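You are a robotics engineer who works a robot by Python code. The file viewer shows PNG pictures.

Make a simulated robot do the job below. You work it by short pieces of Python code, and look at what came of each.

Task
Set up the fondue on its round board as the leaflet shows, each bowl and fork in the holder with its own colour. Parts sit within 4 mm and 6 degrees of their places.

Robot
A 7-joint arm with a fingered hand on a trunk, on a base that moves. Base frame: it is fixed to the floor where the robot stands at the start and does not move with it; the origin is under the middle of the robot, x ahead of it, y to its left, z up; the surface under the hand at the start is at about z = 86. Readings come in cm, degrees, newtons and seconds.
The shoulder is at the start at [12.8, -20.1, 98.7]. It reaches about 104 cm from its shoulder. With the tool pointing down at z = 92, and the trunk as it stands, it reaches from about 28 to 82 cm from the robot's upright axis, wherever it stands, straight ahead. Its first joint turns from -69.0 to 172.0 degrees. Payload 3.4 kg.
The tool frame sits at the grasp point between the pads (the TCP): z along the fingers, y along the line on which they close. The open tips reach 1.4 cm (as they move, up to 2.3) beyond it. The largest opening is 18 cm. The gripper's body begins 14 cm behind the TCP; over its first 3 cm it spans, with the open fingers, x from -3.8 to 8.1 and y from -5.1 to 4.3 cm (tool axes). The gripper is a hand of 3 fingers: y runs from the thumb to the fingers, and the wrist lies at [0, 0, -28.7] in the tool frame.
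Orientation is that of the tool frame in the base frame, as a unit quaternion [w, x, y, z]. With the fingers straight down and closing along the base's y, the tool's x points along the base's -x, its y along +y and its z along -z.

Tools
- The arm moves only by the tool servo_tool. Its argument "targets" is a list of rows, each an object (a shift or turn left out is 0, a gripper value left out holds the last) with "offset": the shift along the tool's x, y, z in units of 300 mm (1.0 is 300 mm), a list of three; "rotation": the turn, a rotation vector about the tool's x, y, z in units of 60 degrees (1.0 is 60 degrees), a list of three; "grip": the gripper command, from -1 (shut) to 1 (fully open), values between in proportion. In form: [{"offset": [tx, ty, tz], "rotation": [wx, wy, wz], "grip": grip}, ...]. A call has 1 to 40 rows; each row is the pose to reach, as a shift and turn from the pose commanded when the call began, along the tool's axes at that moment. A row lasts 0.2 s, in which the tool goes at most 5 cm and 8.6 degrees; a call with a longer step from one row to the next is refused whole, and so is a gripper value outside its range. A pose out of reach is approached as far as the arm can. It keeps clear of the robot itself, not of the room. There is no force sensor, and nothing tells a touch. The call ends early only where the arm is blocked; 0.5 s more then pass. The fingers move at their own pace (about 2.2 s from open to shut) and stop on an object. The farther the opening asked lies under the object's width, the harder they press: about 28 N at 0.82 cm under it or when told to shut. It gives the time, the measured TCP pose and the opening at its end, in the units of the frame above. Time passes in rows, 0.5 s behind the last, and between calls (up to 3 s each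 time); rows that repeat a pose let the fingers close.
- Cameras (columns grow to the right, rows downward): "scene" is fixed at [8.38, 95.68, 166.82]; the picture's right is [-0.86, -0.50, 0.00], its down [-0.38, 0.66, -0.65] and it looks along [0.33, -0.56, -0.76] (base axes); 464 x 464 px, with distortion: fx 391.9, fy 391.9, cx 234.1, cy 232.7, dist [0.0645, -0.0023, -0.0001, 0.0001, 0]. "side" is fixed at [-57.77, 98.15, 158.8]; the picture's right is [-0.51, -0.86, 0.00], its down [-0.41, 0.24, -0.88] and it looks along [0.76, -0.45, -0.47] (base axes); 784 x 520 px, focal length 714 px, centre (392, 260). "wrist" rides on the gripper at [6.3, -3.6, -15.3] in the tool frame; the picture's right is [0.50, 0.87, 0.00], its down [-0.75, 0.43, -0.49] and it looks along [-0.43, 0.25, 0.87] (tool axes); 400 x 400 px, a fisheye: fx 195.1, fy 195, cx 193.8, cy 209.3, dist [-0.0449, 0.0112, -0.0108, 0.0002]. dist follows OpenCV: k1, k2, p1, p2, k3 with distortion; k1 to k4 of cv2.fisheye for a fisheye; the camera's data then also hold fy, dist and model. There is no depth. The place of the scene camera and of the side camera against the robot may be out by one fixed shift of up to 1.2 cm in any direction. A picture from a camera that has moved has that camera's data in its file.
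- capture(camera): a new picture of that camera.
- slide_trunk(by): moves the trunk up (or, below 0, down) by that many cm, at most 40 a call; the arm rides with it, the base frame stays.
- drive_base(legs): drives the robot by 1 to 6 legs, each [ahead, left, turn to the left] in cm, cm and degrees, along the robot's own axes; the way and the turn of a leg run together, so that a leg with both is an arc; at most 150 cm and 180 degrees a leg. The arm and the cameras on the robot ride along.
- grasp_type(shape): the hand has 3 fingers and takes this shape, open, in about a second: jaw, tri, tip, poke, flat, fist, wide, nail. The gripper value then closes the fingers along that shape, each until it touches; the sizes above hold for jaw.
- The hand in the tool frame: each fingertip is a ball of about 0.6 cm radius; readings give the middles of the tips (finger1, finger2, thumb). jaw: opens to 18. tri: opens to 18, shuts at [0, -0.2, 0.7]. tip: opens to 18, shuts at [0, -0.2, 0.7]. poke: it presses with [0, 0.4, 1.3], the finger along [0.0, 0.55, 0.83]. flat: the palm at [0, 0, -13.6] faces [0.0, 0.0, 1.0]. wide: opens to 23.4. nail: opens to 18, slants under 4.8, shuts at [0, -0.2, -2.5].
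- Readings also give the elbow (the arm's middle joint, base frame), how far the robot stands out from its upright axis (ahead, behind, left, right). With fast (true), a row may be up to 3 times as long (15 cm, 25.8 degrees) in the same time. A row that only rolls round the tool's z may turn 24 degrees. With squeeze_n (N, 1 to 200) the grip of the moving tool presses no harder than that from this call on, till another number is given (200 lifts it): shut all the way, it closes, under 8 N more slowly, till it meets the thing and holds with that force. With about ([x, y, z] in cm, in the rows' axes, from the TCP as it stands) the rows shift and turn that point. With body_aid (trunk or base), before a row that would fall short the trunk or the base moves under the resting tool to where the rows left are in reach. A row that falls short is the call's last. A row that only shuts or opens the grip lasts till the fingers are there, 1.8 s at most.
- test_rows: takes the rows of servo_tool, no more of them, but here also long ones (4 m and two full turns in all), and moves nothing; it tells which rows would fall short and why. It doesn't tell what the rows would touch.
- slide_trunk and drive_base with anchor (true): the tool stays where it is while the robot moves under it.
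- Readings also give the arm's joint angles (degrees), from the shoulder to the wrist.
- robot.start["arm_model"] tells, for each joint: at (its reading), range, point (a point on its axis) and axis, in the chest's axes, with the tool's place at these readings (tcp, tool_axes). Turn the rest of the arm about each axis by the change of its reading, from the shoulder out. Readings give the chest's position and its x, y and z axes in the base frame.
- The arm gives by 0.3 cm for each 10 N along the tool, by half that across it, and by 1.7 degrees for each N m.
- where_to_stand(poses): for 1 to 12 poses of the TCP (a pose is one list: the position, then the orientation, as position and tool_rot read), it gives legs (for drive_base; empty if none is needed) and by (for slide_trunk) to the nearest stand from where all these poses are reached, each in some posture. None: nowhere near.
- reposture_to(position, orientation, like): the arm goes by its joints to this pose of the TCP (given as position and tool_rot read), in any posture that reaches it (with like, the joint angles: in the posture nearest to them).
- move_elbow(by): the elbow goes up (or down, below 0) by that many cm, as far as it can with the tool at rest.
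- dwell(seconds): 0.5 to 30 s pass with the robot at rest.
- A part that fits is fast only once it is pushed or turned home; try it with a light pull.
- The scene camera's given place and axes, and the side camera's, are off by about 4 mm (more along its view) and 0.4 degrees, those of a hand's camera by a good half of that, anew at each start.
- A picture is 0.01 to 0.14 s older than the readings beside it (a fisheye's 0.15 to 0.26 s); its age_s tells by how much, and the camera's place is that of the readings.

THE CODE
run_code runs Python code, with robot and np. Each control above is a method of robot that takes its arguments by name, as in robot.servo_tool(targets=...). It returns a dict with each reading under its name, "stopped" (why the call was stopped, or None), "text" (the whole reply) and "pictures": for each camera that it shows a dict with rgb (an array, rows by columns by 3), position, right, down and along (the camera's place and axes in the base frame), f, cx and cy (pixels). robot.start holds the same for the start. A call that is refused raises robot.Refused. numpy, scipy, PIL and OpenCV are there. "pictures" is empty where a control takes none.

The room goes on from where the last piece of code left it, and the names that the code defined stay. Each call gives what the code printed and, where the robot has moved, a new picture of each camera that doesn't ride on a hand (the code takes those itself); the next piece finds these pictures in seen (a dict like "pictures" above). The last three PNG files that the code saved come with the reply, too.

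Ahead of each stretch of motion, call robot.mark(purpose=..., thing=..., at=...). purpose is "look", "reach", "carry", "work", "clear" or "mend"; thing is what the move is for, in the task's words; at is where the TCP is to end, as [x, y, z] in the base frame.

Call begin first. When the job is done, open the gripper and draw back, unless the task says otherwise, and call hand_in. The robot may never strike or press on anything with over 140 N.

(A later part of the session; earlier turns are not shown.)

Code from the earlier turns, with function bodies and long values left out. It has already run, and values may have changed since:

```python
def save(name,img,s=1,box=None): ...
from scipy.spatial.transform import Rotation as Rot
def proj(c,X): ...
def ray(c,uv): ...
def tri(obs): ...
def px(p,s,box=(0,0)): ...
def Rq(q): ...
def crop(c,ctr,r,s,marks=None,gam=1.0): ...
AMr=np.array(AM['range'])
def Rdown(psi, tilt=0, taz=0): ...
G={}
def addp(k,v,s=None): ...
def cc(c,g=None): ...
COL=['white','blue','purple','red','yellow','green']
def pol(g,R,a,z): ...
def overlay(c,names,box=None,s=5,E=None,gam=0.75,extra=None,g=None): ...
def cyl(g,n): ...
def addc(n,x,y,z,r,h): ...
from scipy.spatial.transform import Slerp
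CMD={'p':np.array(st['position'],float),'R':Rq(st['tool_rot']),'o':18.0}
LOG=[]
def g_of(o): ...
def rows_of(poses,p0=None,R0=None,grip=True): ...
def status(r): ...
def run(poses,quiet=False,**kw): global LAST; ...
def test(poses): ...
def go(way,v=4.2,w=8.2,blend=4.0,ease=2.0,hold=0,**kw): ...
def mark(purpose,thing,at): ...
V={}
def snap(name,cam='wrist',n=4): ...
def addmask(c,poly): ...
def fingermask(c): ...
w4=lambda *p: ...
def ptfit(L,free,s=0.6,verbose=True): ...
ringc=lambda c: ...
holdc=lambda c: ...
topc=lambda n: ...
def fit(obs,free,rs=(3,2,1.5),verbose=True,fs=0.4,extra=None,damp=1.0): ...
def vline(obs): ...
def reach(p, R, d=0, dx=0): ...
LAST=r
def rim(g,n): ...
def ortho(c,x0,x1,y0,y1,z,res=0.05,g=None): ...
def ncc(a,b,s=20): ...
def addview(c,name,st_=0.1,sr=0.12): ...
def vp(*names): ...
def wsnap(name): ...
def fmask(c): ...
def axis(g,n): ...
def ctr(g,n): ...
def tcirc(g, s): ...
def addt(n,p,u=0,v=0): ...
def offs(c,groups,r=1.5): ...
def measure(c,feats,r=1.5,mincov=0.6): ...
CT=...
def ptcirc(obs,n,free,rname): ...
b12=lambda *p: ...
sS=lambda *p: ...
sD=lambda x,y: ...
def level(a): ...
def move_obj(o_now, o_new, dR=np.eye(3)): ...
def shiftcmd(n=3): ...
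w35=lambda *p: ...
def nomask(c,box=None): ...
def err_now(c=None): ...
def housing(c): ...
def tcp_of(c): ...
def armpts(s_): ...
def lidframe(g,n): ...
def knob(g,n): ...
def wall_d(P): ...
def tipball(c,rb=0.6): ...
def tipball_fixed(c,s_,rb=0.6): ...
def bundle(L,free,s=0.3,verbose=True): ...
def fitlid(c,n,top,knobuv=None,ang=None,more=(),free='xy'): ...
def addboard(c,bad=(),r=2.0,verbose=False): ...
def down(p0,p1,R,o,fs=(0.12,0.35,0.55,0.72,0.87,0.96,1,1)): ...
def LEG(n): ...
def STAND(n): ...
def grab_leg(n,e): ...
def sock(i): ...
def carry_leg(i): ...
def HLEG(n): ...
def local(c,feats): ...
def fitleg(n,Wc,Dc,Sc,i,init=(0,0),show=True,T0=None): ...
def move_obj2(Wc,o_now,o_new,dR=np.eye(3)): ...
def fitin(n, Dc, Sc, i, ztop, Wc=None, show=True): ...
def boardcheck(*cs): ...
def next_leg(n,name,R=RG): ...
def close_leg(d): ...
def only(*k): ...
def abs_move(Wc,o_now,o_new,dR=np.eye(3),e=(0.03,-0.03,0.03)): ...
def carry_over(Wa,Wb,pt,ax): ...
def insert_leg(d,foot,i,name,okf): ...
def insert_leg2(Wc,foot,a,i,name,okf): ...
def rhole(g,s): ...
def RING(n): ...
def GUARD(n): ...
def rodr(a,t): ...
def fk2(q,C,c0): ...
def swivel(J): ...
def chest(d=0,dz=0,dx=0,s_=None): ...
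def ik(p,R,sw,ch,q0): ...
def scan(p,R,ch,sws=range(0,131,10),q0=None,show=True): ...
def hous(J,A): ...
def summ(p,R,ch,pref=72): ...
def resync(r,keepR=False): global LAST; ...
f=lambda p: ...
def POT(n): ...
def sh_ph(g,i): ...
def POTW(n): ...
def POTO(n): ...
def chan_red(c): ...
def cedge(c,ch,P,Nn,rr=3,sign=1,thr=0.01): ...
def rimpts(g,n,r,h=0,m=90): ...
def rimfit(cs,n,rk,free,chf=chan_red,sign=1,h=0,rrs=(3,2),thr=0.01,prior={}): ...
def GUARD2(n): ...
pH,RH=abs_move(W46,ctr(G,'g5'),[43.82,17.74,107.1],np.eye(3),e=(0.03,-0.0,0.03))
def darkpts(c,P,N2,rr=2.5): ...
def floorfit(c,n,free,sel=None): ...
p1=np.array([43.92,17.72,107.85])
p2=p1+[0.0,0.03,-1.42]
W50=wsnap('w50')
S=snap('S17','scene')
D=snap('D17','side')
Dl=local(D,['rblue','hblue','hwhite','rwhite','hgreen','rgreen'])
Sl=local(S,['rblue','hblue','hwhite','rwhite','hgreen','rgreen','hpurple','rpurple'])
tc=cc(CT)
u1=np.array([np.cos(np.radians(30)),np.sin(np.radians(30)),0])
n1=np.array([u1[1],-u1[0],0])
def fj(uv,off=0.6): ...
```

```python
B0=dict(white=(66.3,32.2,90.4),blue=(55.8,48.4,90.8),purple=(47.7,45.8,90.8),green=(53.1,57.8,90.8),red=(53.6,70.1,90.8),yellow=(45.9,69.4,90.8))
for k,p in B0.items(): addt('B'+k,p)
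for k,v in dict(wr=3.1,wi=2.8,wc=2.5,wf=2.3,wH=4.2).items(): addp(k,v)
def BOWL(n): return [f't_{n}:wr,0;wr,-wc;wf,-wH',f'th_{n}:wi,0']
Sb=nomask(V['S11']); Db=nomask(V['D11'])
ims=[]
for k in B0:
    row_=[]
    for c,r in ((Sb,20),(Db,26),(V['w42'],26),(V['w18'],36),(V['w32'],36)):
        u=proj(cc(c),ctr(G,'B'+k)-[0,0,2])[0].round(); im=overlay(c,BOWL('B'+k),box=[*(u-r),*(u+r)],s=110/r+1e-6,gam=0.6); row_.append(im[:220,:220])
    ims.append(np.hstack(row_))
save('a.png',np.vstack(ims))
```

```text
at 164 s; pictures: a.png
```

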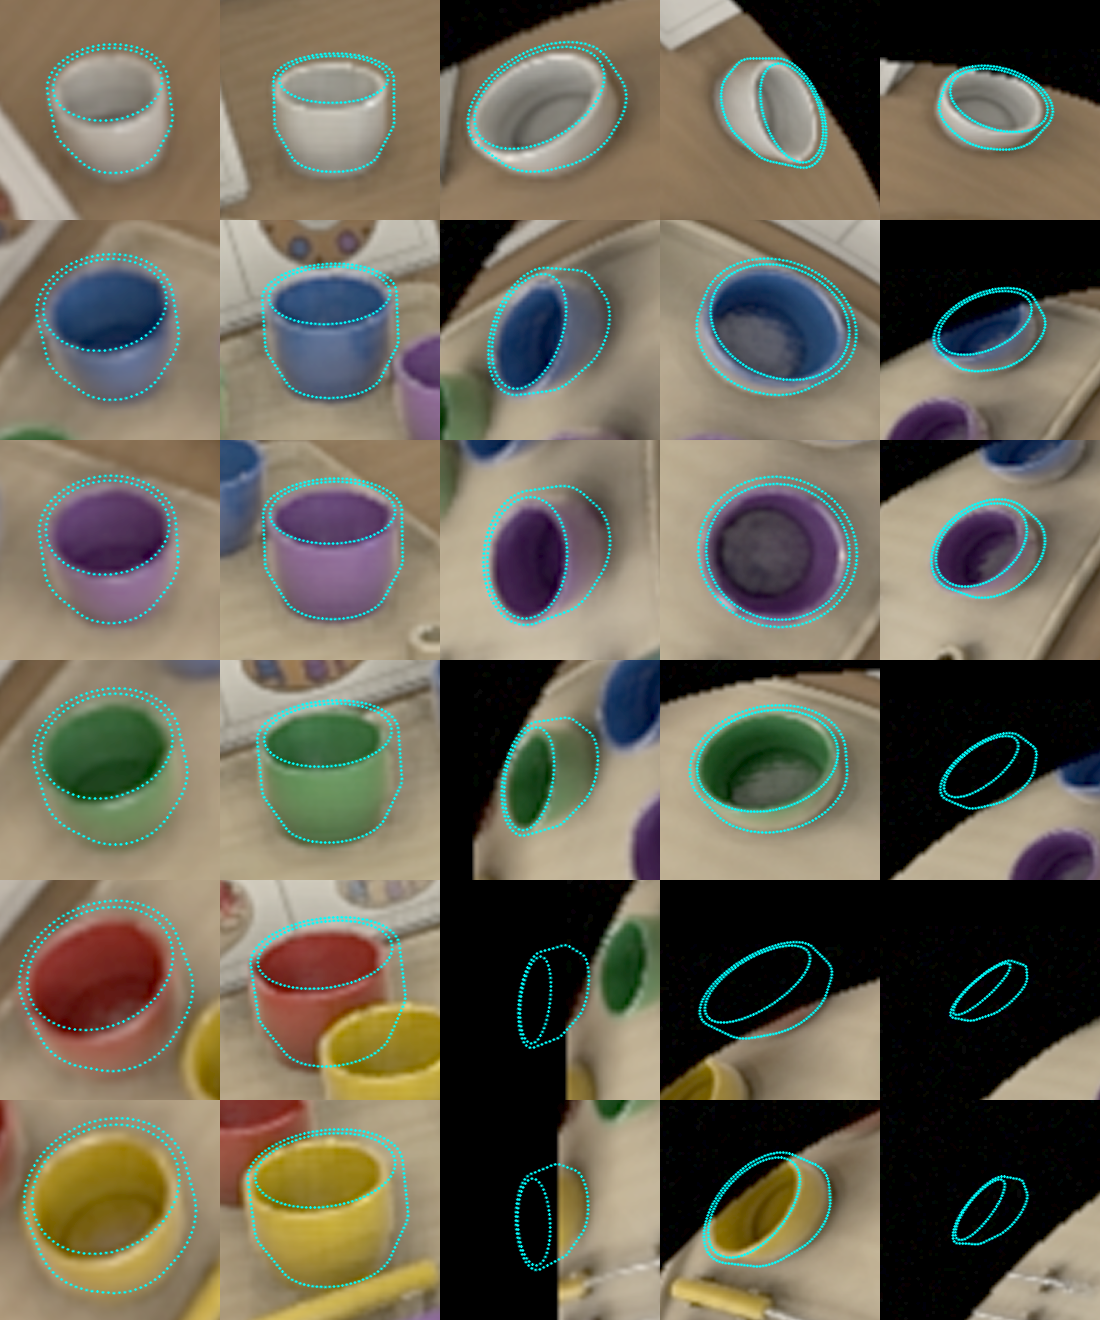

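```python
for k,v in dict(wr=2.88,wi=2.6,wc=2.6,wf=2.3,wH=4.1).items(): addp(k,v)
for k in B0: G['B'+k+'z']=86.17+4.1 if k=='white' else 86.6+4.1
W18=nomask(V['w18'],[0,0,400,150]); W42n=nomask(V['w42'],[0,0,70,200])
obs=[]
for k in B0:
    cs=[Sb,Db]+({'white':[V['w42'],V['w50'],W18],'blue':[W18,W42n],'purple':[W18,W42n,V['w32']],'green':[W18],'red':[],'yellow':[]}[k])
    obs+=[(c,BOWL('B'+k)) for c in cs]
free=['B'+k+a for k in B0 for a in 'xyz']+['wr','wi','wc','wf','wH']
fit(obs,free,rs=(2,1.5,1.2),extra=lambda g:[(g['B'+k+'z']-g['Bpurplez'])*30 for k in B0 if k!='white'])
ims=[]
for k in B0:
    row_=[]
    for c,r in ((Sb,20),(Db,26),(V['w42'],26),(V['w18'],36),(V['w32'],36)):
        u=proj(cc(c),ctr(G,'B'+k)-[0,0,2])[0].round(); im=overlay(c,BOWL('B'+k),box=[*(u-r),*(u+r)],s=110/r+1e-6,gam=0.6); row_.append(im[:220,:220])
    ims.append(np.hstack(row_))
save('a.png',np.vstack(ims))
```

```text
Bwhitex 66.07±0.03; Bwhitey 32.45±0.02; Bwhitez 90.24±0.03; Bbluex 55.63±0.02; Bbluey 48.48±0.02; Bbluez 90.52±0.02; Bpurplex 47.55±0.01; Bpurpley 45.97±0.01; Bpurplez 90.54±0.02; Bgreenx 53.00±0.02; Bgreeny 58.02±0.02; Bgreenz 90.55±0.02; Bredx 53.44±0.05; Bredy 70.45±0.03; Bredz 90.56±0.03; Byellowx 46.08±0.04; Byellowy 69.68±0.03; Byellowz 90.54±0.03; wr 2.72±0.01; wi 2.67±0.01; wc 3.24±0.09; wf 2.43±0.04; wH 4.04±0.05
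med px [0.43, 0.32, 0.25, 0.27, 0.38, 0.43, 0.32, 0.38, 0.53, 0.43, 0.32, 0.38, 0.53, 0.5, 0.43, 0.32, 0.38, 0.43, 0.32, 0.43, 0.32]
at 164 s; pictures: a.png
```

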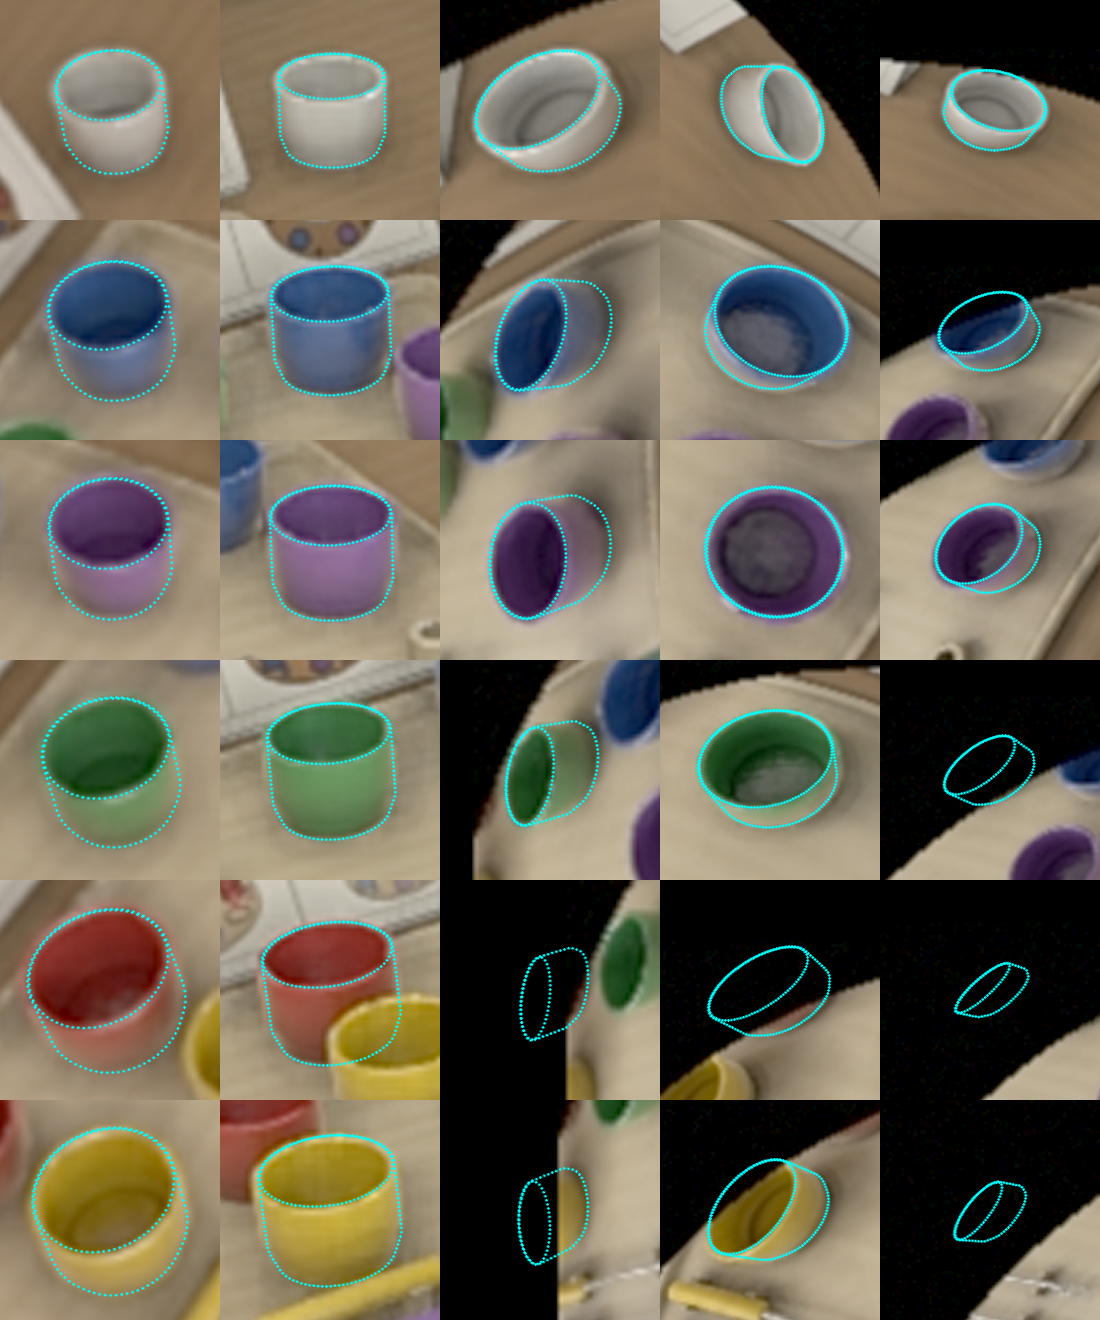

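```python
for L in LOG[-75:]:
    q=np.array(L['joint angles']); ch=chest(s_=L); p_,R_,J,A=fk2(q,*ch)
    print(L['time_s'],np.round(L['position']).astype(int).tolist(),q.round().astype(int).tolist(),'sw',round(swivel(J)),'el',np.round(L['elbow']).astype(int).tolist(),'ch z',round(L['chest position'][2]),'res',np.round(p_-L['position'],1).tolist())
```

```text
4.2 [60, -10, 99] [153, 32, -109, 82, -57, 99, -93] sw 72 el [39, -38, 121] ch z 99 res [-0.0, -0.1, 0.0]
14.2 [59, -9, 89] [149, 50, -114, 94, -67, 95, -100] sw 79 el [34, -34, 114] ch z 99 res [0.0, -0.0, -0.1]
17.1 [47, 16, 93] [152, 24, -103, 102, -54, 88, -67] sw 66 el [40, -19, 122] ch z 99 res [0.0, -0.0, -0.1]
19.1 [46, 16, 90] [147, 29, -102, 106, -54, 84, -68] sw 71 el [41, -22, 118] ch z 99 res [-0.0, -0.0, -0.1]
20.6 [46, 16, 90] [147, 29, -102, 106, -54, 84, -68] sw 71 el [41, -22, 118] ch z 99 res [0.0, 0.0, -0.0]
24.9 [78, -22, 96] [138, 27, -114, 23, -71, 107, -117] sw 82 el [44, -21, 114] ch z 100 res [-0.0, 0.0, 0.1]
27.4 [79, -22, 89] [134, 32, -113, 32, -71, 101, -113] sw 80 el [43, -24, 111] ch z 100 res [0.1, 0.1, 0.1]
32.1 [44, 18, 94] [152, 22, -100, 104, -52, 87, -28] sw 65 el [40, -17, 123] ch z 100 res [-0.1, -0.1, -0.1]
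34.6 [44, 18, 92] [150, 22, -102, 106, -54, 84, -26] sw 65 el [40, -18, 122] ch z 100 res [0.1, 0.0, 0.1]
39.0 [75, -34, 92] [139, 39, -117, 31, -78, 103, -87] sw 79 el [40, -28, 112] ch z 99 res [-0.0, -0.1, 0.0]
43.5 [81, -33, 90] [131, 26, -115, 8, -78, 100, 42] sw 88 el [46, -21, 110] ch z 99 res [0.2, 0.0, 0.1]
47.1 [81, -33, 88] [132, 33, -114, 21, -78, 97, 49] sw 79 el [44, -24, 110] ch z 99 res [0.0, -0.1, 0.1]
49.3 [78, -26, 89] [139, 36, -120, 42, -73, 95, 64] sw 74 el [42, -26, 113] ch z 99 res [0.0, 0.0, 0.1]
51.7 [74, -32, 88] [139, 44, -119, 43, -73, 98, 45] sw 78 el [38, -31, 111] ch z 99 res [0.1, -0.0, -0.0]
53.6 [74, -32, 88] [139, 44, -119, 43, -73, 98, 45] sw 78 el [38, -31, 111] ch z 99 res [0.1, 0.0, 0.1]
58.8 [44, 18, 94] [142, 23, -89, 105, -59, 93, -30] sw 77 el [43, -18, 118] ch z 99 res [-0.1, -0.0, -0.1]
60.4 [44, 18, 92] [141, 24, -90, 106, -61, 91, -30] sw 76 el [43, -18, 117] ch z 100 res [0.1, 0.0, 0.0]
61.6 [44, 18, 92] [141, 24, -90, 106, -61, 91, -30] sw 76 el [43, -18, 117] ch z 100 res [0.1, 0.0, -0.0]
65.1 [40, 45, 99] [153, -19, -92, 59, -48, 97, -15] sw 61 el [38, 10, 122] ch z 99 res [0.0, -0.1, -0.2]
68.8 [40, 45, 92] [148, -18, -95, 68, -52, 89, -11] sw 61 el [40, 9, 120] ch z 100 res [0.1, -0.2, -0.0]
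72.3 [50, 18, 97] [145, 20, -95, 90, -58, 97, -24] sw 73 el [43, -16, 120] ch z 100 res [0.0, -0.2, 0.1]
73.3 [51, 19, 96] [145, 16, -96, 87, -58, 99, -24] sw 71 el [43, -13, 120] ch z 100 res [-0.1, 0.1, 0.0]
74.6 [51, 19, 95] [144, 16, -96, 88, -59, 98, -24] sw 72 el [43, -14, 120] ch z 100 res [-0.0, -0.1, 0.1]
75.9 [51, 19, 94] [144, 17, -97, 90, -59, 97, -23] sw 72 el [43, -14, 119] ch z 100 res [-0.1, -0.1, 0.1]
77.1 [51, 19, 93] [143, 17, -97, 91, -60, 96, -23] sw 72 el [43, -14, 119] ch z 100 res [-0.1, -0.1, 0.1]
78.7 [51, 19, 93] [144, 17, -98, 91, -59, 96, -23] sw 71 el [43, -15, 119] ch z 99 res [-0.0, -0.1, 0.0]
82.8 [35, 44, 92] [152, -18, -93, 76, -49, 86, -4] sw 58 el [39, 9, 122] ch z 99 res [-0.1, 0.2, -0.1]
84.7 [34, 44, 92] [152, -18, -93, 76, -49, 85, -4] sw 58 el [39, 9, 122] ch z 99 res [0.0, 0.1, -0.1]
88.2 [41, 11, 97] [148, 32, -90, 110, -54, 97, -14] sw 76 el [39, -23, 119] ch z 100 res [0.1, 0.1, -0.2]
89.2 [41, 12, 96] [147, 31, -90, 111, -56, 96, -13] sw 76 el [39, -23, 119] ch z 100 res [0.1, 0.1, -0.1]
90.6 [41, 12, 95] [146, 32, -91, 113, -56, 95, -12] sw 76 el [40, -23, 119] ch z 100 res [0.1, 0.1, -0.3]
91.8 [41, 12, 93] [145, 32, -91, 114, -58, 93, -12] sw 76 el [40, -24, 118] ch z 100 res [0.2, 0.1, -0.2]
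93.4 [41, 12, 93] [145, 32, -91, 114, -58, 94, -12] sw 76 el [40, -24, 118] ch z 100 res [0.0, 0.1, -0.2]
97.6 [29, 44, 92] [153, -19, -88, 82, -49, 84, 4] sw 57 el [38, 9, 123] ch z 99 res [-0.0, -0.1, -0.1]
99.6 [28, 44, 92] [153, -18, -88, 82, -49, 84, 4] sw 57 el [38, 9, 123] ch z 99 res [0.2, -0.1, -0.1]
103.0 [40, 23, 96] [147, 14, -89, 100, -54, 93, -7] sw 70 el [42, -12, 121] ch z 99 res [0.0, 0.0, -0.2]
105.1 [40, 23, 94] [147, 13, -89, 102, -56, 92, -6] sw 69 el [43, -12, 121] ch z 99 res [0.0, 0.0, -0.1]
106.4 [40, 23, 93] [146, 13, -90, 104, -57, 90, -5] sw 69 el [43, -12, 120] ch z 99 res [0.0, -0.1, -0.2]
108.0 [40, 23, 93] [146, 13, -90, 103, -57, 90, -5] sw 70 el [43, -12, 120] ch z 99 res [0.0, -0.1, -0.2]
110.5 [40, 23, 107] [119, 12, -80, 94, -69, 102, -9] sw 85 el [40, -11, 128] ch z 113 res [-0.1, 0.1, -0.2]
113.3 [40, 24, 107] [117, 26, -78, 103, -69, 106, -14] sw 90 el [37, -10, 125] ch z 113 res [-0.1, -0.1, -0.0]
117.3 [40, -33, 95] [107, 91, -82, 92, -94, 107, -123] sw 102 el [6, -34, 114] ch z 113 res [0.1, 0.1, -0.2]
120.5 [41, -34, 89] [101, 93, -85, 91, -94, 98, -109] sw 96 el [5, -34, 113] ch z 113 res [0.1, 0.1, -0.0]
122.5 [41, -34, 91] [102, 93, -82, 92, -93, 102, -109] sw 98 el [5, -34, 114] ch z 113 res [-0.0, 0.0, -0.1]
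126.6 [44, 18, 99] [115, 34, -88, 105, -74, 100, -18] sw 87 el [36, -14, 123] ch z 113 res [0.0, 0.2, -0.1]
128.3 [44, 18, 97] [113, 34, -89, 106, -76, 98, -18] sw 87 el [36, -15, 122] ch z 113 res [0.1, 0.1, -0.1]
129.0 [44, 18, 97] [113, 34, -89, 106, -76, 98, -18] sw 87 el [36, -15, 122] ch z 113 res [0.2, 0.1, -0.0]
130.8 [44, 18, 99] [116, 34, -89, 105, -74, 99, -18] sw 86 el [36, -15, 123] ch z 113 res [0.0, 0.0, 0.0]
134.6 [78, 0, 97] [109, 18, -93, 21, -88, 95, -69] sw 89 el [41, -5, 120] ch z 113 res [-0.0, -0.1, 0.1]
136.3 [78, 0, 93] [106, 22, -93, 28, -88, 92, -65] sw 89 el [41, -7, 118] ch z 113 res [0.0, -0.0, -0.1]
138.2 [78, 0, 93] [106, 22, -93, 28, -88, 92, -65] sw 89 el [41, -7, 118] ch z 113 res [0.0, -0.0, -0.1]
138.9 [78, 0, 93] [106, 21, -93, 27, -88, 92, -66] sw 89 el [40, -7, 118] ch z 113 res [0.1, -0.0, 0.0]
140.4 [77, 0, 96] [109, 23, -92, 32, -88, 94, -64] sw 89 el [40, -8, 120] ch z 113 res [-0.0, 0.0, 0.1]
144.3 [43, 18, 105] [122, 35, -87, 106, -71, 100, 8] sw 86 el [34, -15, 126] ch z 113 res [-0.1, 0.0, -0.2]
146.6 [44, 18, 104] [121, 35, -87, 106, -72, 100, 7] sw 86 el [35, -15, 126] ch z 113 res [-0.1, -0.0, -0.2]
149.4 [44, 18, 106] [122, 35, -86, 104, -70, 102, 7] sw 86 el [34, -15, 127] ch z 113 res [-0.2, 0.1, -0.1]
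152.8 [38, -14, 93] [113, 87, -92, 116, -83, 102, -40] sw 98 el [9, -34, 114] ch z 113 res [0.1, 0.2, -0.1]
154.4 [38, -14, 89] [110, 88, -93, 117, -86, 97, -40] sw 95 el [8, -34, 114] ch z 113 res [0.0, 0.1, -0.2]
156.3 [38, -14, 89] [110, 88, -93, 117, -86, 97, -40] sw 95 el [9, -34, 114] ch z 113 res [0.1, 0.1, -0.1]
157.8 [38, -14, 92] [112, 87, -90, 116, -84, 101, -40] sw 97 el [9, -34, 114] ch z 113 res [0.0, 0.1, -0.2]
161.2 [44, 18, 109] [131, 35, -96, 99, -61, 99, -6] sw 80 el [32, -15, 131] ch z 113 res [0.0, 0.1, -0.1]
162.3 [44, 18, 108] [131, 35, -96, 100, -62, 98, -5] sw 80 el [32, -16, 130] ch z 113 res [-0.1, -0.1, -0.0]
163.8 [44, 18, 107] [130, 35, -97, 101, -63, 97, -4] sw 79 el [32, -15, 130] ch z 113 res [0.0, 0.1, -0.0]
at 164 s; pictures: none, as the robot has not moved
```

```python
def jac(q,ch):
    p,R,J,A=fk2(q,*ch); return p,R,J,A,np.vstack([np.cross(A,p-J).T,A.T*30])
def dls(q,p,R,ch,n=6):
    q=q.copy()
    for i in range(n):
        p_,R_,J,A,Jm=jac(q,ch); e=np.r_[p-p_,Rot.from_matrix(R@R_.T).as_rotvec()*30]
        if np.linalg.norm(e)<0.01: break
        act=np.ones(7,bool)
        for k in range(3):
            Ja=Jm*act; d=np.degrees(Ja.T@np.linalg.solve(Ja@Ja.T+0.5*np.eye(6),e)); bad=act&(((q+d)<AMr[:,0]+1)|((q+d)>AMr[:,1]-1))
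            if not bad.any(): break
            act&=~bad
        q+=d*min(1,10/max(np.abs(d).max(),1e-9))
    p_,R_,J,A=fk2(q,*ch); return q,np.linalg.norm(np.r_[p-p_,Rot.from_matrix(R@R_.T).as_rotvec()*30]),J,A
def simulate(poses,q,ch):
    out=[]; q=np.array(q,float)
    for p,R,o in poses:
        q,e,J,A=dls(q,np.array(p,float),R,ch); out.append((q,e,J,A))
    return out
# check on the log
for i in range(len(LOG)-16,len(LOG)-1):
    a,b=LOG[i],LOG[i+1]; Ra,Rb=Rq(a['tool_rot']),Rq(b['tool_rot']); sl=Slerp([0,1],Rot.from_matrix([Ra,Rb]))
    ps=[(np.array(a['position'])*(1-t)+np.array(b['position'])*t,sl(t).as_matrix(),0) for t in np.linspace(0,1,15)]
    o=simulate(ps,a['joint angles'],chest(s_=b))[-1]
    if np.linalg.norm(np.array(a['position'])-b['position'])>5: print(o[0].round(),b['joint angles'],o[2][3].round(),b['elbow'])
# leaflet corners
for nm,us,ud in [('bottom right',(328/2,414/2),(519/1.5,392/1.5)),('top right',(192/2,228/2),(456/1.5,187/1.5)),('bottom left',(128/2,667/2),(232/1.5,484/1.5))]:
    print(nm,tri([(cc(V['S2']),np.array(us)-0.25),(cc(V['D2']),np.array(ud)-0.17)]))
```

```text
[110.  18. -95.  20. -86.  95. -69.] [109.4, 18.5, -92.7, 21.3, -87.5, 95.4, -69.0] [ 41.  -5. 120.] [40.95, -5.22, 120.26]
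[120.  35. -85. 105. -72. 102.   9.] [122.0, 35.2, -86.8, 106.0, -71.2, 100.3, 8.2] [ 35. -16. 126.] [34.14, -15.32, 126.46]
[112.  87. -90. 116. -83. 102. -40.] [113.3, 87.0, -91.6, 116.3, -83.4, 101.8, -40.2] [  9. -35. 114.] [8.96, -33.87, 114.26]
[123.  34. -85.  98. -66. 106.  -2.] [131.3, 35.0, -96.3, 98.7, -61.3, 98.7, -5.6] [ 34. -15. 127.] [32.02, -15.23, 130.86]
bottom right (array([65.10768037, 37.60159317, 85.36555838]), [array([-0.3,  0.5]), array([ 0.6, -0.6])])
top right (array([ 78.75112029,  39.97000601, 112.3929257 ]), [array([ 0.1, -0.2]), array([-0.2,  0.2])])
bottom left (array([60.07574602, 79.89743298, 85.99461944]), [array([-0.,  0.]), array([ 0. , -0.1])])
at 164 s; pictures: none, as the robot has not moved
```

```python
BCx=np.array([43.8,17.8])
def sd_cyl(P,c,r,z0,z1):
    a=np.hypot(P[:,0]-c[0],P[:,1]-c[1])-r; b=np.maximum(z0-P[:,2],P[:,2]-z1)
    return np.hypot(np.maximum(a,0),np.maximum(b,0))+np.minimum(np.maximum(a,b),0)
def sd_box(P,c,Rb,h):
    q=np.abs((P-c)@Rb)-h; return np.linalg.norm(np.maximum(q,0),axis=1)+np.minimum(q.max(1),0)
def sd_cap(P,a,b,r):
    a=np.array(a,float);b=np.array(b,float); t=np.clip((P-a)@(b-a)/((b-a)@(b-a)),0,1); return np.linalg.norm(P-a-np.outer(t,b-a),axis=1)-r
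Rz=lambda a:Rot.from_euler('z',a,degrees=True).as_matrix()
azv=lambda a:np.array([np.cos(np.radians(a)),np.sin(np.radians(a)),0])
La=np.array([64.2,37.9,86.2]); Lu=np.array([60.1,79.9,86.2])-La; Lv=np.array([78.75,40,112.4])-La; Lv-=Lu*(Lv@Lu)/(Lu@Lu)
LR=np.array([Lu/np.linalg.norm(Lu),Lv/np.linalg.norm(Lv),np.cross(Lu,Lv)/np.linalg.norm(np.cross(Lu,Lv))]).T
RINGP={c:pol(G,G['R1'],G['a1']+60*i,G['bz']) for i,c in enumerate(COL)}; RINGA={c:(G['bth']+G['a1']+60*i)%360 for i,c in enumerate(COL)}
HOLDP={c:pol(G,G['R2'],G['a2']+60*i,G['bz']) for i,c in enumerate(COL)}; HOLDA={c:(G['bth']+G['a2']+60*i)%360 for i,c in enumerate(COL)}
BOWLS={c:ctr(G,'B'+c) for c in COL}; FORKS={}
def env(P,bowls=None,forks=None,skip=()):
    bowls=BOWLS if bowls is None else bowls; forks=FORKS if forks is None else forks
    d={'counter':np.where(P[:,0]>22-0.09*(P[:,1]-18),P[:,2]-86.6,np.hypot(np.maximum(P[:,2]-86.6,0),22-0.09*(P[:,1]-18)-P[:,0])),'board':sd_cyl(P,BCx,18.2,86,87.6),'stand':sd_cyl(P,BCx,8.2,95.9,96.9),'pot':sd_cyl(P,BCx,7.8,99,105),'guard':np.minimum(sd_cyl(P,BCx,8.15,104.9,105.4),sd_cyl(P,BCx,4.8,105,106.7)),
       'handle':sd_box(P,np.r_[BCx,103.3],Rz(95.3),np.array([10.45,2.05,0.45])),'leaflet':sd_box(P,La+Lu/2+Lv/2,LR,np.array([np.linalg.norm(Lu)/2,np.linalg.norm(Lv)/2,0.3])),
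       'back':(90.2-0.09*(P[:,1]+2))-P[:,0],'right':wall_d(P)}
    d['legs']=np.min([sd_cap(P,sock(i)*[1,1,0]+[0,0,88],sock(i)*[1,1,0]+[0,0,96],1.1) for i in range(3)],0)
    for c in COL:
        d['h'+c]=sd_cyl(P,HOLDP[c],1.05,87.6,90.7)
        if c in bowls: d['b'+c]=sd_cyl(P,bowls[c],2.87,bowls[c][2]-4,bowls[c][2])
        if c in forks: d['f'+c]=sd_cap(P,forks[c][0],forks[c][1],0.55)
    return {k:v for k,v in d.items() if k not in skip}
def seg(a,b,r,n): return [(a+(b-a)*t,r) for t in np.linspace(0,1,n)]
def hand_sph(o):
    rt=o/2+0.6; rp=np.interp(rt,[1,5,6.4,9.6],[5.4,7.3,7.5,7.7]); zp=np.interp(rt,[1,5],[-6.8,-7.7]); rd=np.interp(rt,[1,5,6.4,9.6],[3.5,6.7,7.3,9.35]); S_=[];N=[]
    for nm,a in (('f1',30),('f2',150),('th',-90)):
        u=azv(a); f=lambda r,z:u*r+[0,0,z]
        s=seg(f(3.3,-13.8),f(rp,zp),0.9,6)+seg(f(rp,zp),f(rd,-2.4),0.75,5)[1:]+seg(f(rd,-2.4),f(rt,0.75),0.6,5)[1:]; S_+=s; N+=[nm]*len(s)
    s=[(azv(a)*3.4+[0,0,z],1.1) for a in range(0,360,30) for z in (-14.6,)]+[(np.array([0,0,-17.]),3.6),(np.array([0,0,-21.]),3.3),(np.array([0,0,-24.5]),3.8)]; S_+=s; N+=['palm']*len(s)
    S_+=[(np.array([6.75,-3.9,-16.4]),2.0)]; N+=['cam']
    return np.array([s[0] for s in S_]),np.array([s[1] for s in S_]),N
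def arm_sph(J,A):
    s=seg(J[1],J[3],6,6)[1:]+[(J[3],8.5)]+seg(J[3],J[5],4.5,9)+seg(J[5]-A[5]*7.5,J[5],4.6,4)
    return np.array([x[0] for x in s]),np.array([x[1] for x in s]),['upper']*5+['elbow']+['fore']*9+['hous']*4
def clear(poses,sim=None,held=None,skip=(),bowls=None,forks=None,top=4,show=True):
    best={}
    for i,(p,R,o) in enumerate(poses):
        P,r,N=hand_sph(o); 
        if held is not None: P=np.vstack([P,held[0]]); r=np.r_[r,held[1]]; N=N+['held']*len(held[1])
        P=P@R.T+p
        if sim is not None: P2,r2,N2=arm_sph(sim[i][2],sim[i][3]); P=np.vstack([P,P2]); r=np.r_[r,r2]; N=N+N2
        N=np.array(N)
        for k,d in env(P,bowls,forks).items():
            d=d-r
            for nm in set(N):
                if k in skip or (nm,k) in skip: continue
                m=d[N==nm].min()
                if m<best.get((nm,k),(99,))[0]: best[(nm,k)]=(m,i)
    o=sorted(best.items(),key=lambda x:x[1][0])[:top]
    s='; '.join(f'{k[0]}-{k[1]} {v[0]:.1f}@{v[1]}' for k,v in o)
    if show: print('   clear:',s)
    return o[0][1][0],s
def simrep(sim):
    Q=np.array([s[0] for s in sim]); print('   maxerr %.2f'%max(s[1] for s in sim),'qmin',Q.min(0).round().astype(int).tolist(),'qmax',Q.max(0).round().astype(int).tolist())
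def Rbowl(psi,out,lean=10): return Rdown(psi,lean,psi+90 if out=='th' else psi-30)
def pbowl(rim,R,dep=1.5): return np.array(rim)-[0,0,dep]-R[:,2]*0.75
for c in COL:
    for out,psi in (('th',RINGA[c]-90),('f1',RINGA[c]+30)):
        psi=(psi+180)%360-180; R=Rbowl(psi,out); p=pbowl(RINGP[c]+[0,0,4],R)
        bw={k:RINGP[k]+[0,0,4] for k in COL if k!=c}
        print(c,out,round(psi),clear([(p+[0,0,dz],R,7.6) for dz in (0,1.3,3)],bowls=bw,skip=('board','counter'),show=False)[1])
print()
for c in COL:
    bw={k:BOWLS[k] for k in COL if k!=c}
    for out in ('th','f1'):
        print(c,out,[(psi,round(clear([(pbowl(BOWLS[c],Rbowl(psi,out))+[0,0,dz],Rbowl(psi,out),7.6) for dz in (0,3)],bowls=bw,skip=('counter',),show=False)[0],1)) for psi in range(-135,91,15)])
```

```text
white th -5 f2-hwhite 2.0@0; f2-handle 2.0@2; palm-handle 2.1@0; f2-stand 3.6@2
white f1 115 th-hwhite 2.0@0; th-handle 2.0@2; palm-handle 2.1@0; th-stand 3.6@2
blue th 55 f2-hblue 2.0@0; f1-handle 2.8@2; f2-stand 3.6@2; f1-stand 3.6@2
blue f1 175 th-hblue 2.0@0; f2-handle 2.8@2; th-stand 3.6@2; f2-stand 3.6@2
purple th 115 f2-hpurple 2.0@0; f2-stand 3.6@2; f1-stand 3.6@2; f1-hblue 3.6@0
purple f1 -125 th-hpurple 2.0@0; th-stand 3.6@2; f2-stand 3.6@2; f2-hblue 3.6@0
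red th 175 f2-hred 2.0@0; f2-handle 2.0@2; palm-handle 2.1@0; f1-stand 3.6@2
red f1 -65 th-hred 2.0@0; th-handle 2.0@2; palm-handle 2.1@0; f2-stand 3.6@2
yellow th -125 f2-hyellow 2.0@0; f1-handle 2.8@2; f1-stand 3.6@2; f2-stand 3.6@2
yellow f1 -5 th-hyellow 2.0@0; f2-handle 2.8@2; f2-stand 3.6@2; th-stand 3.6@2
green th -65 f2-hgreen 2.0@0; f1-stand 3.6@2; f2-stand 3.6@2; f1-hyellow 3.6@0
green f1 55 th-hgreen 2.0@0; f2-stand 3.6@2; th-stand 3.6@2; f2-hyellow 3.6@0

white th [(-135, np.float64(-0.5)), (-120, np.float64(-0.2)), (-105, np.float64(0.7)), (-90, np.float64(1.6)), (-75, np.float64(2.6)), (-60, np.float64(1.5)), (-45, np.float64(-0.4)), (-30, np.float64(-1.0)), (-15, np.float64(-1.0)), (0, np.float64(-0.7)), (15, np.float64(0.3)), (30, np.float64(1.3)), (45, np.float64(2.3)), (60, np.float64(0.9)), (75, np.float64(-0.0)), (90, np.float64(-0.4))]
white f1 [(-135, np.float64(-0.6)), (-120, np.float64(0.1)), (-105, np.float64(0.8)), (-90, np.float64(1.7)), (-75, np.float64(2.7)), (-60, np.float64(3.1)), (-45, np.float64(1.6)), (-30, np.float64(0.3)), (-15, np.float64(-0.5)), (0, np.float64(-0.2)), (15, np.float64(-0.3)), (30, np.float64(-0.8)), (45, np.float64(0.8)), (60, np.float64(1.5)), (75, np.float64(-0.4)), (90, np.float64(-1.0))]
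blue th [(-135, np.float64(0.1)), (-120, np.float64(0.4)), (-105, np.float64(1.3)), (-90, np.float64(1.5)), (-75, np.float64(2.1)), (-60, np.float64(2.6)), (-45, np.float64(1.8)), (-30, np.float64(0.7)), (-15, np.float64(0.1)), (0, np.float64(0.2)), (15, np.float64(-0.1)), (30, np.float64(0.3)), (45, np.float64(1.7)), (60, np.float64(2.7)), (75, np.float64(1.0)), (90, np.float64(-0.3))]
blue f1 [(-135, np.float64(-0.8)), (-120, np.float64(-0.6)), (-105, np.float64(0.5)), (-90, np.float64(1.8)), (-75, np.float64(2.8)), (-60, np.float64(2.5)), (-45, np.float64(1.3)), (-30, np.float64(0.3)), (-15, np.float64(0.1)), (0, np.float64(0.4)), (15, np.float64(1.3)), (30, np.float64(1.5)), (45, np.float64(2.1)), (60, np.float64(2.6)), (75, np.float64(1.8)), (90, np.float64(0.7))]
purple th [(-135, np.float64(3.5)), (-120, np.float64(2.7)), (-105, np.float64(1.0)), (-90, np.float64(-0.3)), (-75, np.float64(-0.8)), (-60, np.float64(-0.6)), (-45, np.float64(0.5)), (-30, np.float64(2.2)), (-15, np.float64(3.1)), (0, np.float64(2.5)), (15, np.float64(1.3)), (30, np.float64(0.4)), (45, np.float64(0.1)), (60, np.float64(0.4)), (75, np.float64(1.4)), (90, np.float64(2.6))]
purple f1 [(-135, np.float64(3.7)), (-120, np.float64(2.9)), (-105, np.float64(1.8)), (-90, np.float64(0.7)), (-75, np.float64(0.1)), (-60, np.float64(0.2)), (-45, np.float64(1.0)), (-30, np.float64(2.1)), (-15, np.float64(3.5)), (0, np.float64(2.7)), (15, np.float64(1.0)), (30, np.float64(-0.3)), (45, np.float64(-0.8)), (60, np.float64(-0.6)), (75, np.float64(0.5)), (90, np.float64(2.2))]
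red th [(-135, np.float64(-0.6)), (-120, np.float64(0.3)), (-105, np.float64(1.4)), (-90, np.float64(2.1)), (-75, np.float64(2.2)), (-60, np.float64(1.2)), (-45, np.float64(0.1)), (-30, np.float64(-0.7)), (-15, np.float64(-0.7)), (0, np.float64(0.0)), (15, np.float64(1.0)), (30, np.float64(2.3)), (45, np.float64(2.3)), (60, np.float64(0.9)), (75, np.float64(-0.7)), (90, np.float64(-1.5))]
red f1 [(-135, np.float64(-1.3)), (-120, np.float64(-0.4)), (-105, np.float64(1.2)), (-90, np.float64(2.5)), (-75, np.float64(2.1)), (-60, np.float64(0.8)), (-45, np.float64(-0.2)), (-30, np.float64(-0.8)), (-15, np.float64(-0.6)), (0, np.float64(0.3)), (15, np.float64(1.4)), (30, np.float64(2.1)), (45, np.float64(2.2)), (60, np.float64(1.2)), (75, np.float64(0.1)), (90, np.float64(-0.7))]
yellow th [(-135, np.float64(2.3)), (-120, np.float64(0.9)), (-105, np.float64(-0.7)), (-90, np.float64(-1.5)), (-75, np.float64(-1.3)), (-60, np.float64(-0.4)), (-45, np.float64(1.2)), (-30, np.float64(2.5)), (-15, np.float64(2.1)), (0, np.float64(0.8)), (15, np.float64(-0.2)), (30, np.float64(-0.8)), (45, np.float64(-0.6)), (60, np.float64(0.3)), (75, np.float64(1.4)), (90, np.float64(2.5))]
yellow f1 [(-135, np.float64(2.3)), (-120, np.float64(1.2)), (-105, np.float64(0.1)), (-90, np.float64(-0.7)), (-75, np.float64(-0.7)), (-60, np.float64(-0.0)), (-45, np.float64(1.0)), (-30, np.float64(2.3)), (-15, np.float64(2.3)), (0, np.float64(0.9)), (15, np.float64(-0.7)), (30, np.float64(-1.5)), (45, np.float64(-1.3)), (60, np.float64(-0.4)), (75, np.float64(1.2)), (90, np.float64(2.5))]
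green th [(-135, np.float64(1.7)), (-120, np.float64(3.4)), (-105, np.float64(3.7)), (-90, np.float64(3.5)), (-75, np.float64(2.4)), (-60, np.float64(1.6)), (-45, np.float64(1.3)), (-30, np.float64(1.8)), (-15, np.float64(2.6)), (0, np.float64(2.2)), (15, np.float64(2.8)), (30, np.float64(3.3)), (45, np.float64(2.8)), (60, np.float64(1.8)), (75, np.float64(1.4)), (90, np.float64(1.5))]
green f1 [(-135, np.float64(2.3)), (-120, np.float64(3.5)), (-105, np.float64(3.8)), (-90, np.float64(3.0)), (-75, np.float64(1.8)), (-60, np.float64(0.4)), (-45, np.float64(-0.1)), (-30, np.float64(0.3)), (-15, np.float64(1.7)), (0, np.float64(3.4)), (15, np.float64(3.7)), (30, np.float64(3.5)), (45, np.float64(2.4)), (60, np.float64(1.6)), (75, np.float64(1.3)), (90, np.float64(1.8))]
at 164 s; pictures: none, as the robot has not moved
```

```python
VAR=dict(A=0,M=60,L=-60,R=120)
def Ffork(yaw,pitch):
    # columns: tines direction, right side, approach; pitch 0 = lying (tines along yaw), 90 = upright (approach along yaw)
    h=azv(yaw); c,s=np.cos(np.radians(pitch)),np.sin(np.radians(pitch)); t=h*c+np.array([0,0,s]); a=h*s-np.array([0,0,c]); return np.array([t,np.cross(a,t),a]).T
def Hrel(var,beta):
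    c,s=np.cos(np.radians(beta)),np.sin(np.radians(beta)); return np.array([[c,0,s],[0,1,0],[-s,0,c]]).T@Rz(VAR[var])
def fpose(gp,F,var,beta,d=0.38):
    R=F@Hrel(var,beta); side=1 if var in('A','R') else -1
    return np.array(gp)+F[:,1]*d*side-R[:,2]*0.75,R
BW={k:RINGP[k]+[0,0,4] for k in COL}
FK={k:(HOLDP[k]+[0,0,0.5],HOLDP[k]+[0,0,21.5]) for k in COL}
for c in COL:
    for var in 'AMLR':
        out=[]
        for rel in range(-120,121,15):
            th=HOLDA[c]+180+rel; p,R=fpose(HOLDP[c]+[0,0,6.5],Ffork(th,90),var,15)
            out.append(round(float(clear([(p+[0,0,dz],R,o) for dz,o in ((0,3.5),(4,2))],bowls=BW,forks={k:v for k,v in FK.items() if k!=c},skip=('h'+c,),show=False)[0]),1))
        print(c,var,out)
    print('   theta',[int((HOLDA[c]+180+rel+180)%360-180) for rel in range(-120,121,15)])
```

```text
white A [-2.7, -1.8, 2.0, 2.3, 2.2, 2.2, 2.2, 2.3, 2.4, 2.7, 2.7, 2.7, 1.8, 0.0, -1.4, -1.4, -2.7]
white M [-2.7, -1.3, -1.3, -1.3, -0.8, 0.4, 1.1, 1.5, 1.8, 2.2, 2.7, 3.1, 2.9, 2.9, 2.0, -1.8, -2.7]
white L [-2.7, -1.3, -1.3, -1.3, -0.8, 0.4, 1.1, 1.5, 1.8, 2.2, 2.7, 3.1, 2.9, 2.9, 2.8, -0.5, -2.7]
white R [-2.7, -0.5, 2.3, 2.3, 2.2, 2.2, 2.2, 2.3, 2.4, 2.7, 2.7, 2.7, 1.8, 0.0, -1.4, -1.4, -2.7]
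   theta [168, -176, -161, -146, -131, -116, -101, -86, -71, -56, -41, -26, -11, 3, 18, 33, 48]
blue A [-2.7, -1.8, 2.0, 2.3, 2.2, 2.2, 2.2, 2.3, 2.4, 2.7, 2.7, 2.7, 1.8, 0.0, -1.4, -1.4, -2.7]
blue M [-2.7, -1.3, -1.3, -1.3, -0.8, 0.4, 1.1, 1.5, 1.8, 2.2, 2.7, 3.1, 2.9, 2.9, 2.0, -1.8, -2.7]
blue L [-2.7, -1.3, -1.3, -1.3, -0.8, 0.4, 1.1, 1.5, 1.8, 2.2, 2.7, 3.1, 2.9, 2.9, 2.8, -0.5, -2.7]
blue R [-2.7, -0.5, 2.3, 2.3, 2.2, 2.2, 2.2, 2.3, 2.4, 2.7, 2.7, 2.7, 1.8, 0.0, -1.4, -1.4, -2.7]
   theta [-131, -116, -101, -86, -71, -56, -41, -26, -11, 3, 18, 33, 48, 63, 78, 93, 108]
purple A [-2.7, -1.8, 2.0, 2.3, 2.2, 2.2, 2.2, 2.3, 2.4, 2.7, 2.7, 2.7, 1.8, 0.0, -1.4, -1.4, -2.7]
purple M [-2.7, -1.3, -1.3, -1.3, -0.8, 0.4, 1.1, 1.5, 1.8, 2.2, 2.7, 3.1, 2.9, 2.9, 2.0, -1.8, -2.7]
purple L [-2.7, -1.3, -1.3, -1.3, -0.8, 0.4, 1.1, 1.5, 1.8, 2.2, 2.7, 3.1, 2.9, 2.9, 2.6, -0.5, -2.7]
purple R [-2.7, -0.5, 2.3, 2.3, 2.2, 2.2, 2.2, 2.3, 2.4, 2.7, 2.7, 2.7, 1.8, 0.0, -1.4, -1.4, -2.7]
   theta [-71, -56, -41, -26, -11, 3, 18, 33, 48, 63, 78, 93, 108, 123, 138, 153, 168]
red A [-2.7, -1.8, 2.0, 2.3, 2.2, 2.2, 2.2, 2.3, 2.4, 2.7, 2.7, 2.7, 1.8, 0.0, -1.4, -1.4, -2.7]
red M [-2.7, -1.3, -1.3, -1.3, -0.8, 0.4, 1.1, 1.5, 1.8, 2.2, 2.7, 3.1, 2.9, 2.9, 2.0, -1.8, -2.7]
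red L [-2.7, -1.3, -1.3, -1.3, -0.8, 0.4, 1.1, 1.5, 1.8, 2.2, 2.7, 3.1, 2.9, 2.9, 2.8, -0.5, -2.7]
red R [-2.7, -0.5, 2.3, 2.3, 2.2, 2.2, 2.2, 2.3, 2.4, 2.7, 2.7, 2.7, 1.8, 0.0, -1.4, -1.4, -2.7]
   theta [-11, 3, 18, 33, 48, 63, 78, 93, 108, 123, 138, 153, 168, -176, -161, -146, -131]
yellow A [-2.7, -1.8, 2.0, 2.3, 2.2, 2.2, 2.2, 2.3, 2.1, 1.2, 1.9, 2.7, 1.8, -1.1, -1.4, -1.4, -2.7]
yellow M [-2.7, -1.3, -1.3, -1.3, -0.8, 0.4, 1.1, 1.5, 1.8, 1.2, 1.7, 3.1, 2.7, -1.1, 2.0, -1.8, -2.7]
yellow L [-2.7, -1.3, -1.3, -1.3, -0.8, 0.4, 1.1, 1.5, 1.8, 1.2, 1.7, 3.1, 2.7, -1.1, 2.6, -0.5, -2.7]
yellow R [-2.7, -0.5, 2.3, 2.3, 2.2, 2.2, 2.2, 2.3, 2.1, 1.2, 1.9, 2.7, 1.8, -1.1, -1.4, -1.4, -2.7]
   theta [48, 63, 78, 93, 108, 123, 138, 153, 168, -176, -161, -146, -131, -116, -101, -86, -71]
green A [-2.7, -1.8, 2.0, 2.3, 2.2, 2.2, -1.1, -3.7, -3.2, 1.1, 2.7, 2.7, 1.8, 0.0, -1.4, -1.4, -2.7]
green M [-2.7, -1.3, -1.3, -1.3, -0.8, 0.4, -0.5, -3.4, -3.6, 0.6, 2.7, 3.1, 2.9, 2.9, 2.0, -1.8, -2.7]
green L [-2.7, -1.3, -1.3, -1.3, -0.8, 0.4, -0.5, -3.4, -3.6, -0.8, 1.9, 3.1, 2.9, 2.9, 2.6, -0.5, -2.7]
green R [-2.7, -0.5, 2.3, 2.3, 2.2, -1.7, -1.1, -3.7, -3.2, 1.1, 2.7, 2.7, 1.8, 0.0, -1.4, -1.4, -2.7]
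   theta [108, 123, 138, 153, 168, -176, -161, -146, -131, -116, -101, -86, -71, -56, -41, -26, -11]
at 164 s; pictures: none, as the robot has not moved
```

```python
import time
FG0={c:np.array([x,y,88.2]) for c,x,y in zip(['green','blue','red','white','purple','yellow'],np.linspace(24.3,41,6),np.linspace(66.8,68.2,6))}
def sm(t): return t*t*(3-2*t)
def fork_path_rough(c,var,th,beta=15,n=14):
    g0=FG0[c]; g1=HOLDP[c]+[0,0,6.5]; ps=[]
    ps.append((*fpose(g0,Ffork(-85,0),var,beta),2))
    for t in np.linspace(0,1,n):
        g=(g0+[0,0,12])*(1-t)+(g1+[0,0,8])*t+[0,0,10*np.sin(np.pi*t)]
        ps.append((*fpose(g,Ffork(-85+(th+85)*t,90*t),var,beta),2))
    ps.append((*fpose(g1,Ffork(th,90),var,beta),2))
    return ps
def startq(p,R,ch,sw=78):
    best=None
    for j7 in (-90,0,90):
        q,e=ik(p,R,sw,ch,np.array([115,10,-90,80,-70,95,j7])); q[6]=(q[6]+180)%360-180
        if best is None or e<best[1]: best=(q,e)
        if e<0.05: break
    q=best[0]; q=np.clip(q,AMr[:,0]+1.5,AMr[:,1]-1.5); return dls(q,p,R,ch,20)[:2]
def trial(c,var,th,ch,beta=15,verbose=False):
    ps=fork_path_rough(c,var,th,beta); q,e=startq(ps[0][0],ps[0][1],ch)
    if e>0.2: return 'pick X'
    sim=simulate(ps,q,ch); Q=np.array([s[0] for s in sim]); err=max(s[1] for s in sim)
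    if err>0.3: return 'X'
    m=np.minimum(Q-AMr[:,0],AMr[:,1]-Q).min(0); cl,s=clear(ps[-1:],sim[-1:],bowls=BW,forks={k:v for k,v in FK.items() if k!=c},skip=[(a,b) for a in('f1','f2','th','cam','palm') for b in env(np.zeros((1,3)),BW,FK)],show=False,top=1)
    if verbose: print(Q.round().astype(int)); print(sim[-1][2][3].round(),s)
    return f'm{m.min():.0f}(J{m.argmin()+1}) J6 {Q[-1,5]:.0f} c{cl:.0f}'
t0=time.time()
CASES=[('yellow','A',85),('yellow','A',100),('red','A',35),('red','A',70),('purple','A',0),('purple','A',45),('blue','A',-60),('blue','A',-10),('blue','A',30),('white','A',-50),('white','A',-25),('white','M',5),('green','M',-45),('green','M',-60)]
for d,dx in [(24,0),(24,-10),(24,-20),(32,-15),(32,-25)]:
    ch=chest(d,0,dx); print('stand',d,dx)
    for cs in CASES: print('    ',cs,trial(*cs,ch))
print(time.time()-t0)
```

```text
stand 24 0
     ('yellow', 'A', 85) X
     ('yellow', 'A', 100) X
     ('red', 'A', 35) m2(J7) J6 46 c4
     ('red', 'A', 70) X
     ('purple', 'A', 0) X
     ('purple', 'A', 45) X
     ('blue', 'A', -60) X
     ('blue', 'A', -10) X
     ('blue', 'A', 30) X
     ('white', 'A', -50) m1(J6) J6 110 c11
     ('white', 'A', -25) X
     ('white', 'M', 5) X
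     ('green', 'M', -45) m2(J6) J6 108 c5
     ('green', 'M', -60) m2(J6) J6 107 c7
stand 24 -10
     ('yellow', 'A', 85) X
     ('yellow', 'A', 100) X
     ('red', 'A', 35) X
     ('red', 'A', 70) X
     ('purple', 'A', 0) X
     ('purple', 'A', 45) m3(J7) J6 62 c10
     ('blue', 'A', -60) m1(J6) J6 112 c11
     ('blue', 'A', -10) X
     ('blue', 'A', 30) X
     ('white', 'A', -50) m2(J6) J6 111 c11
     ('white', 'A', -25) m3(J6) J6 112 c12
     ('white', 'M', 5) X
     ('green', 'M', -45) m2(J6) J6 101 c6
     ('green', 'M', -60) m3(J6) J6 102 c8
stand 24 -20
     ('yellow', 'A', 85) X
     ('yellow', 'A', 100) X
     ('red', 'A', 35) X
     ('red', 'A', 70) X
     ('purple', 'A', 0) m7(J4) J6 31 c20
     ('purple', 'A', 45) X
     ('blue', 'A', -60) m1(J6) J6 113 c12
     ('blue', 'A', -10) X
     ('blue', 'A', 30) X
     ('white', 'A', -50) m6(J6) J6 101 c11
     ('white', 'A', -25) m10(J6) J6 97 c12
     ('white', 'M', 5) X
     ('green', 'M', -45) m6(J6) J6 88 c9
     ('green', 'M', -60) m4(J6) J6 94 c10
stand 32 -15
     ('yellow', 'A', 85) X
     ('yellow', 'A', 100) X
     ('red', 'A', 35) X
     ('red', 'A', 70) X
     ('purple', 'A', 0) m7(J4) J6 25 c20
     ('purple', 'A', 45) X
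     ('blue', 'A', -60) m1(J6) J6 114 c12
     ('blue', 'A', -10) X
     ('blue', 'A', 30) X
     ('white', 'A', -50) m6(J6) J6 107 c11
     ('white', 'A', -25) m5(J4) J6 105 c12
     ('white', 'M', 5) X
     ('green', 'M', -45) m6(J6) J6 93 c8
     ('green', 'M', -60) m4(J6) J6 98 c9
stand 32 -25
     ('yellow', 'A', 85) X
     ('yellow', 'A', 100) X
     ('red', 'A', 35) X
     ('red', 'A', 70) X
     ('purple', 'A', 0) m11(J3) J6 19 c20
     ('purple', 'A', 45) X
     ('blue', 'A', -60) m5(J6) J6 108 c12
     ('blue', 'A', -10) X
     ('blue', 'A', 30) X
     ('white', 'A', -50) m5(J3) J6 95 c11
     ('white', 'A', -25) m7(J3) J6 89 c12
     ('white', 'M', 5) X
     ('green', 'M', -45) m6(J3) J6 78 c11
     ('green', 'M', -60) m4(J3) J6 85 c11
5.068989038467407
at 164 s; pictures: none, as the robot has not moved
```

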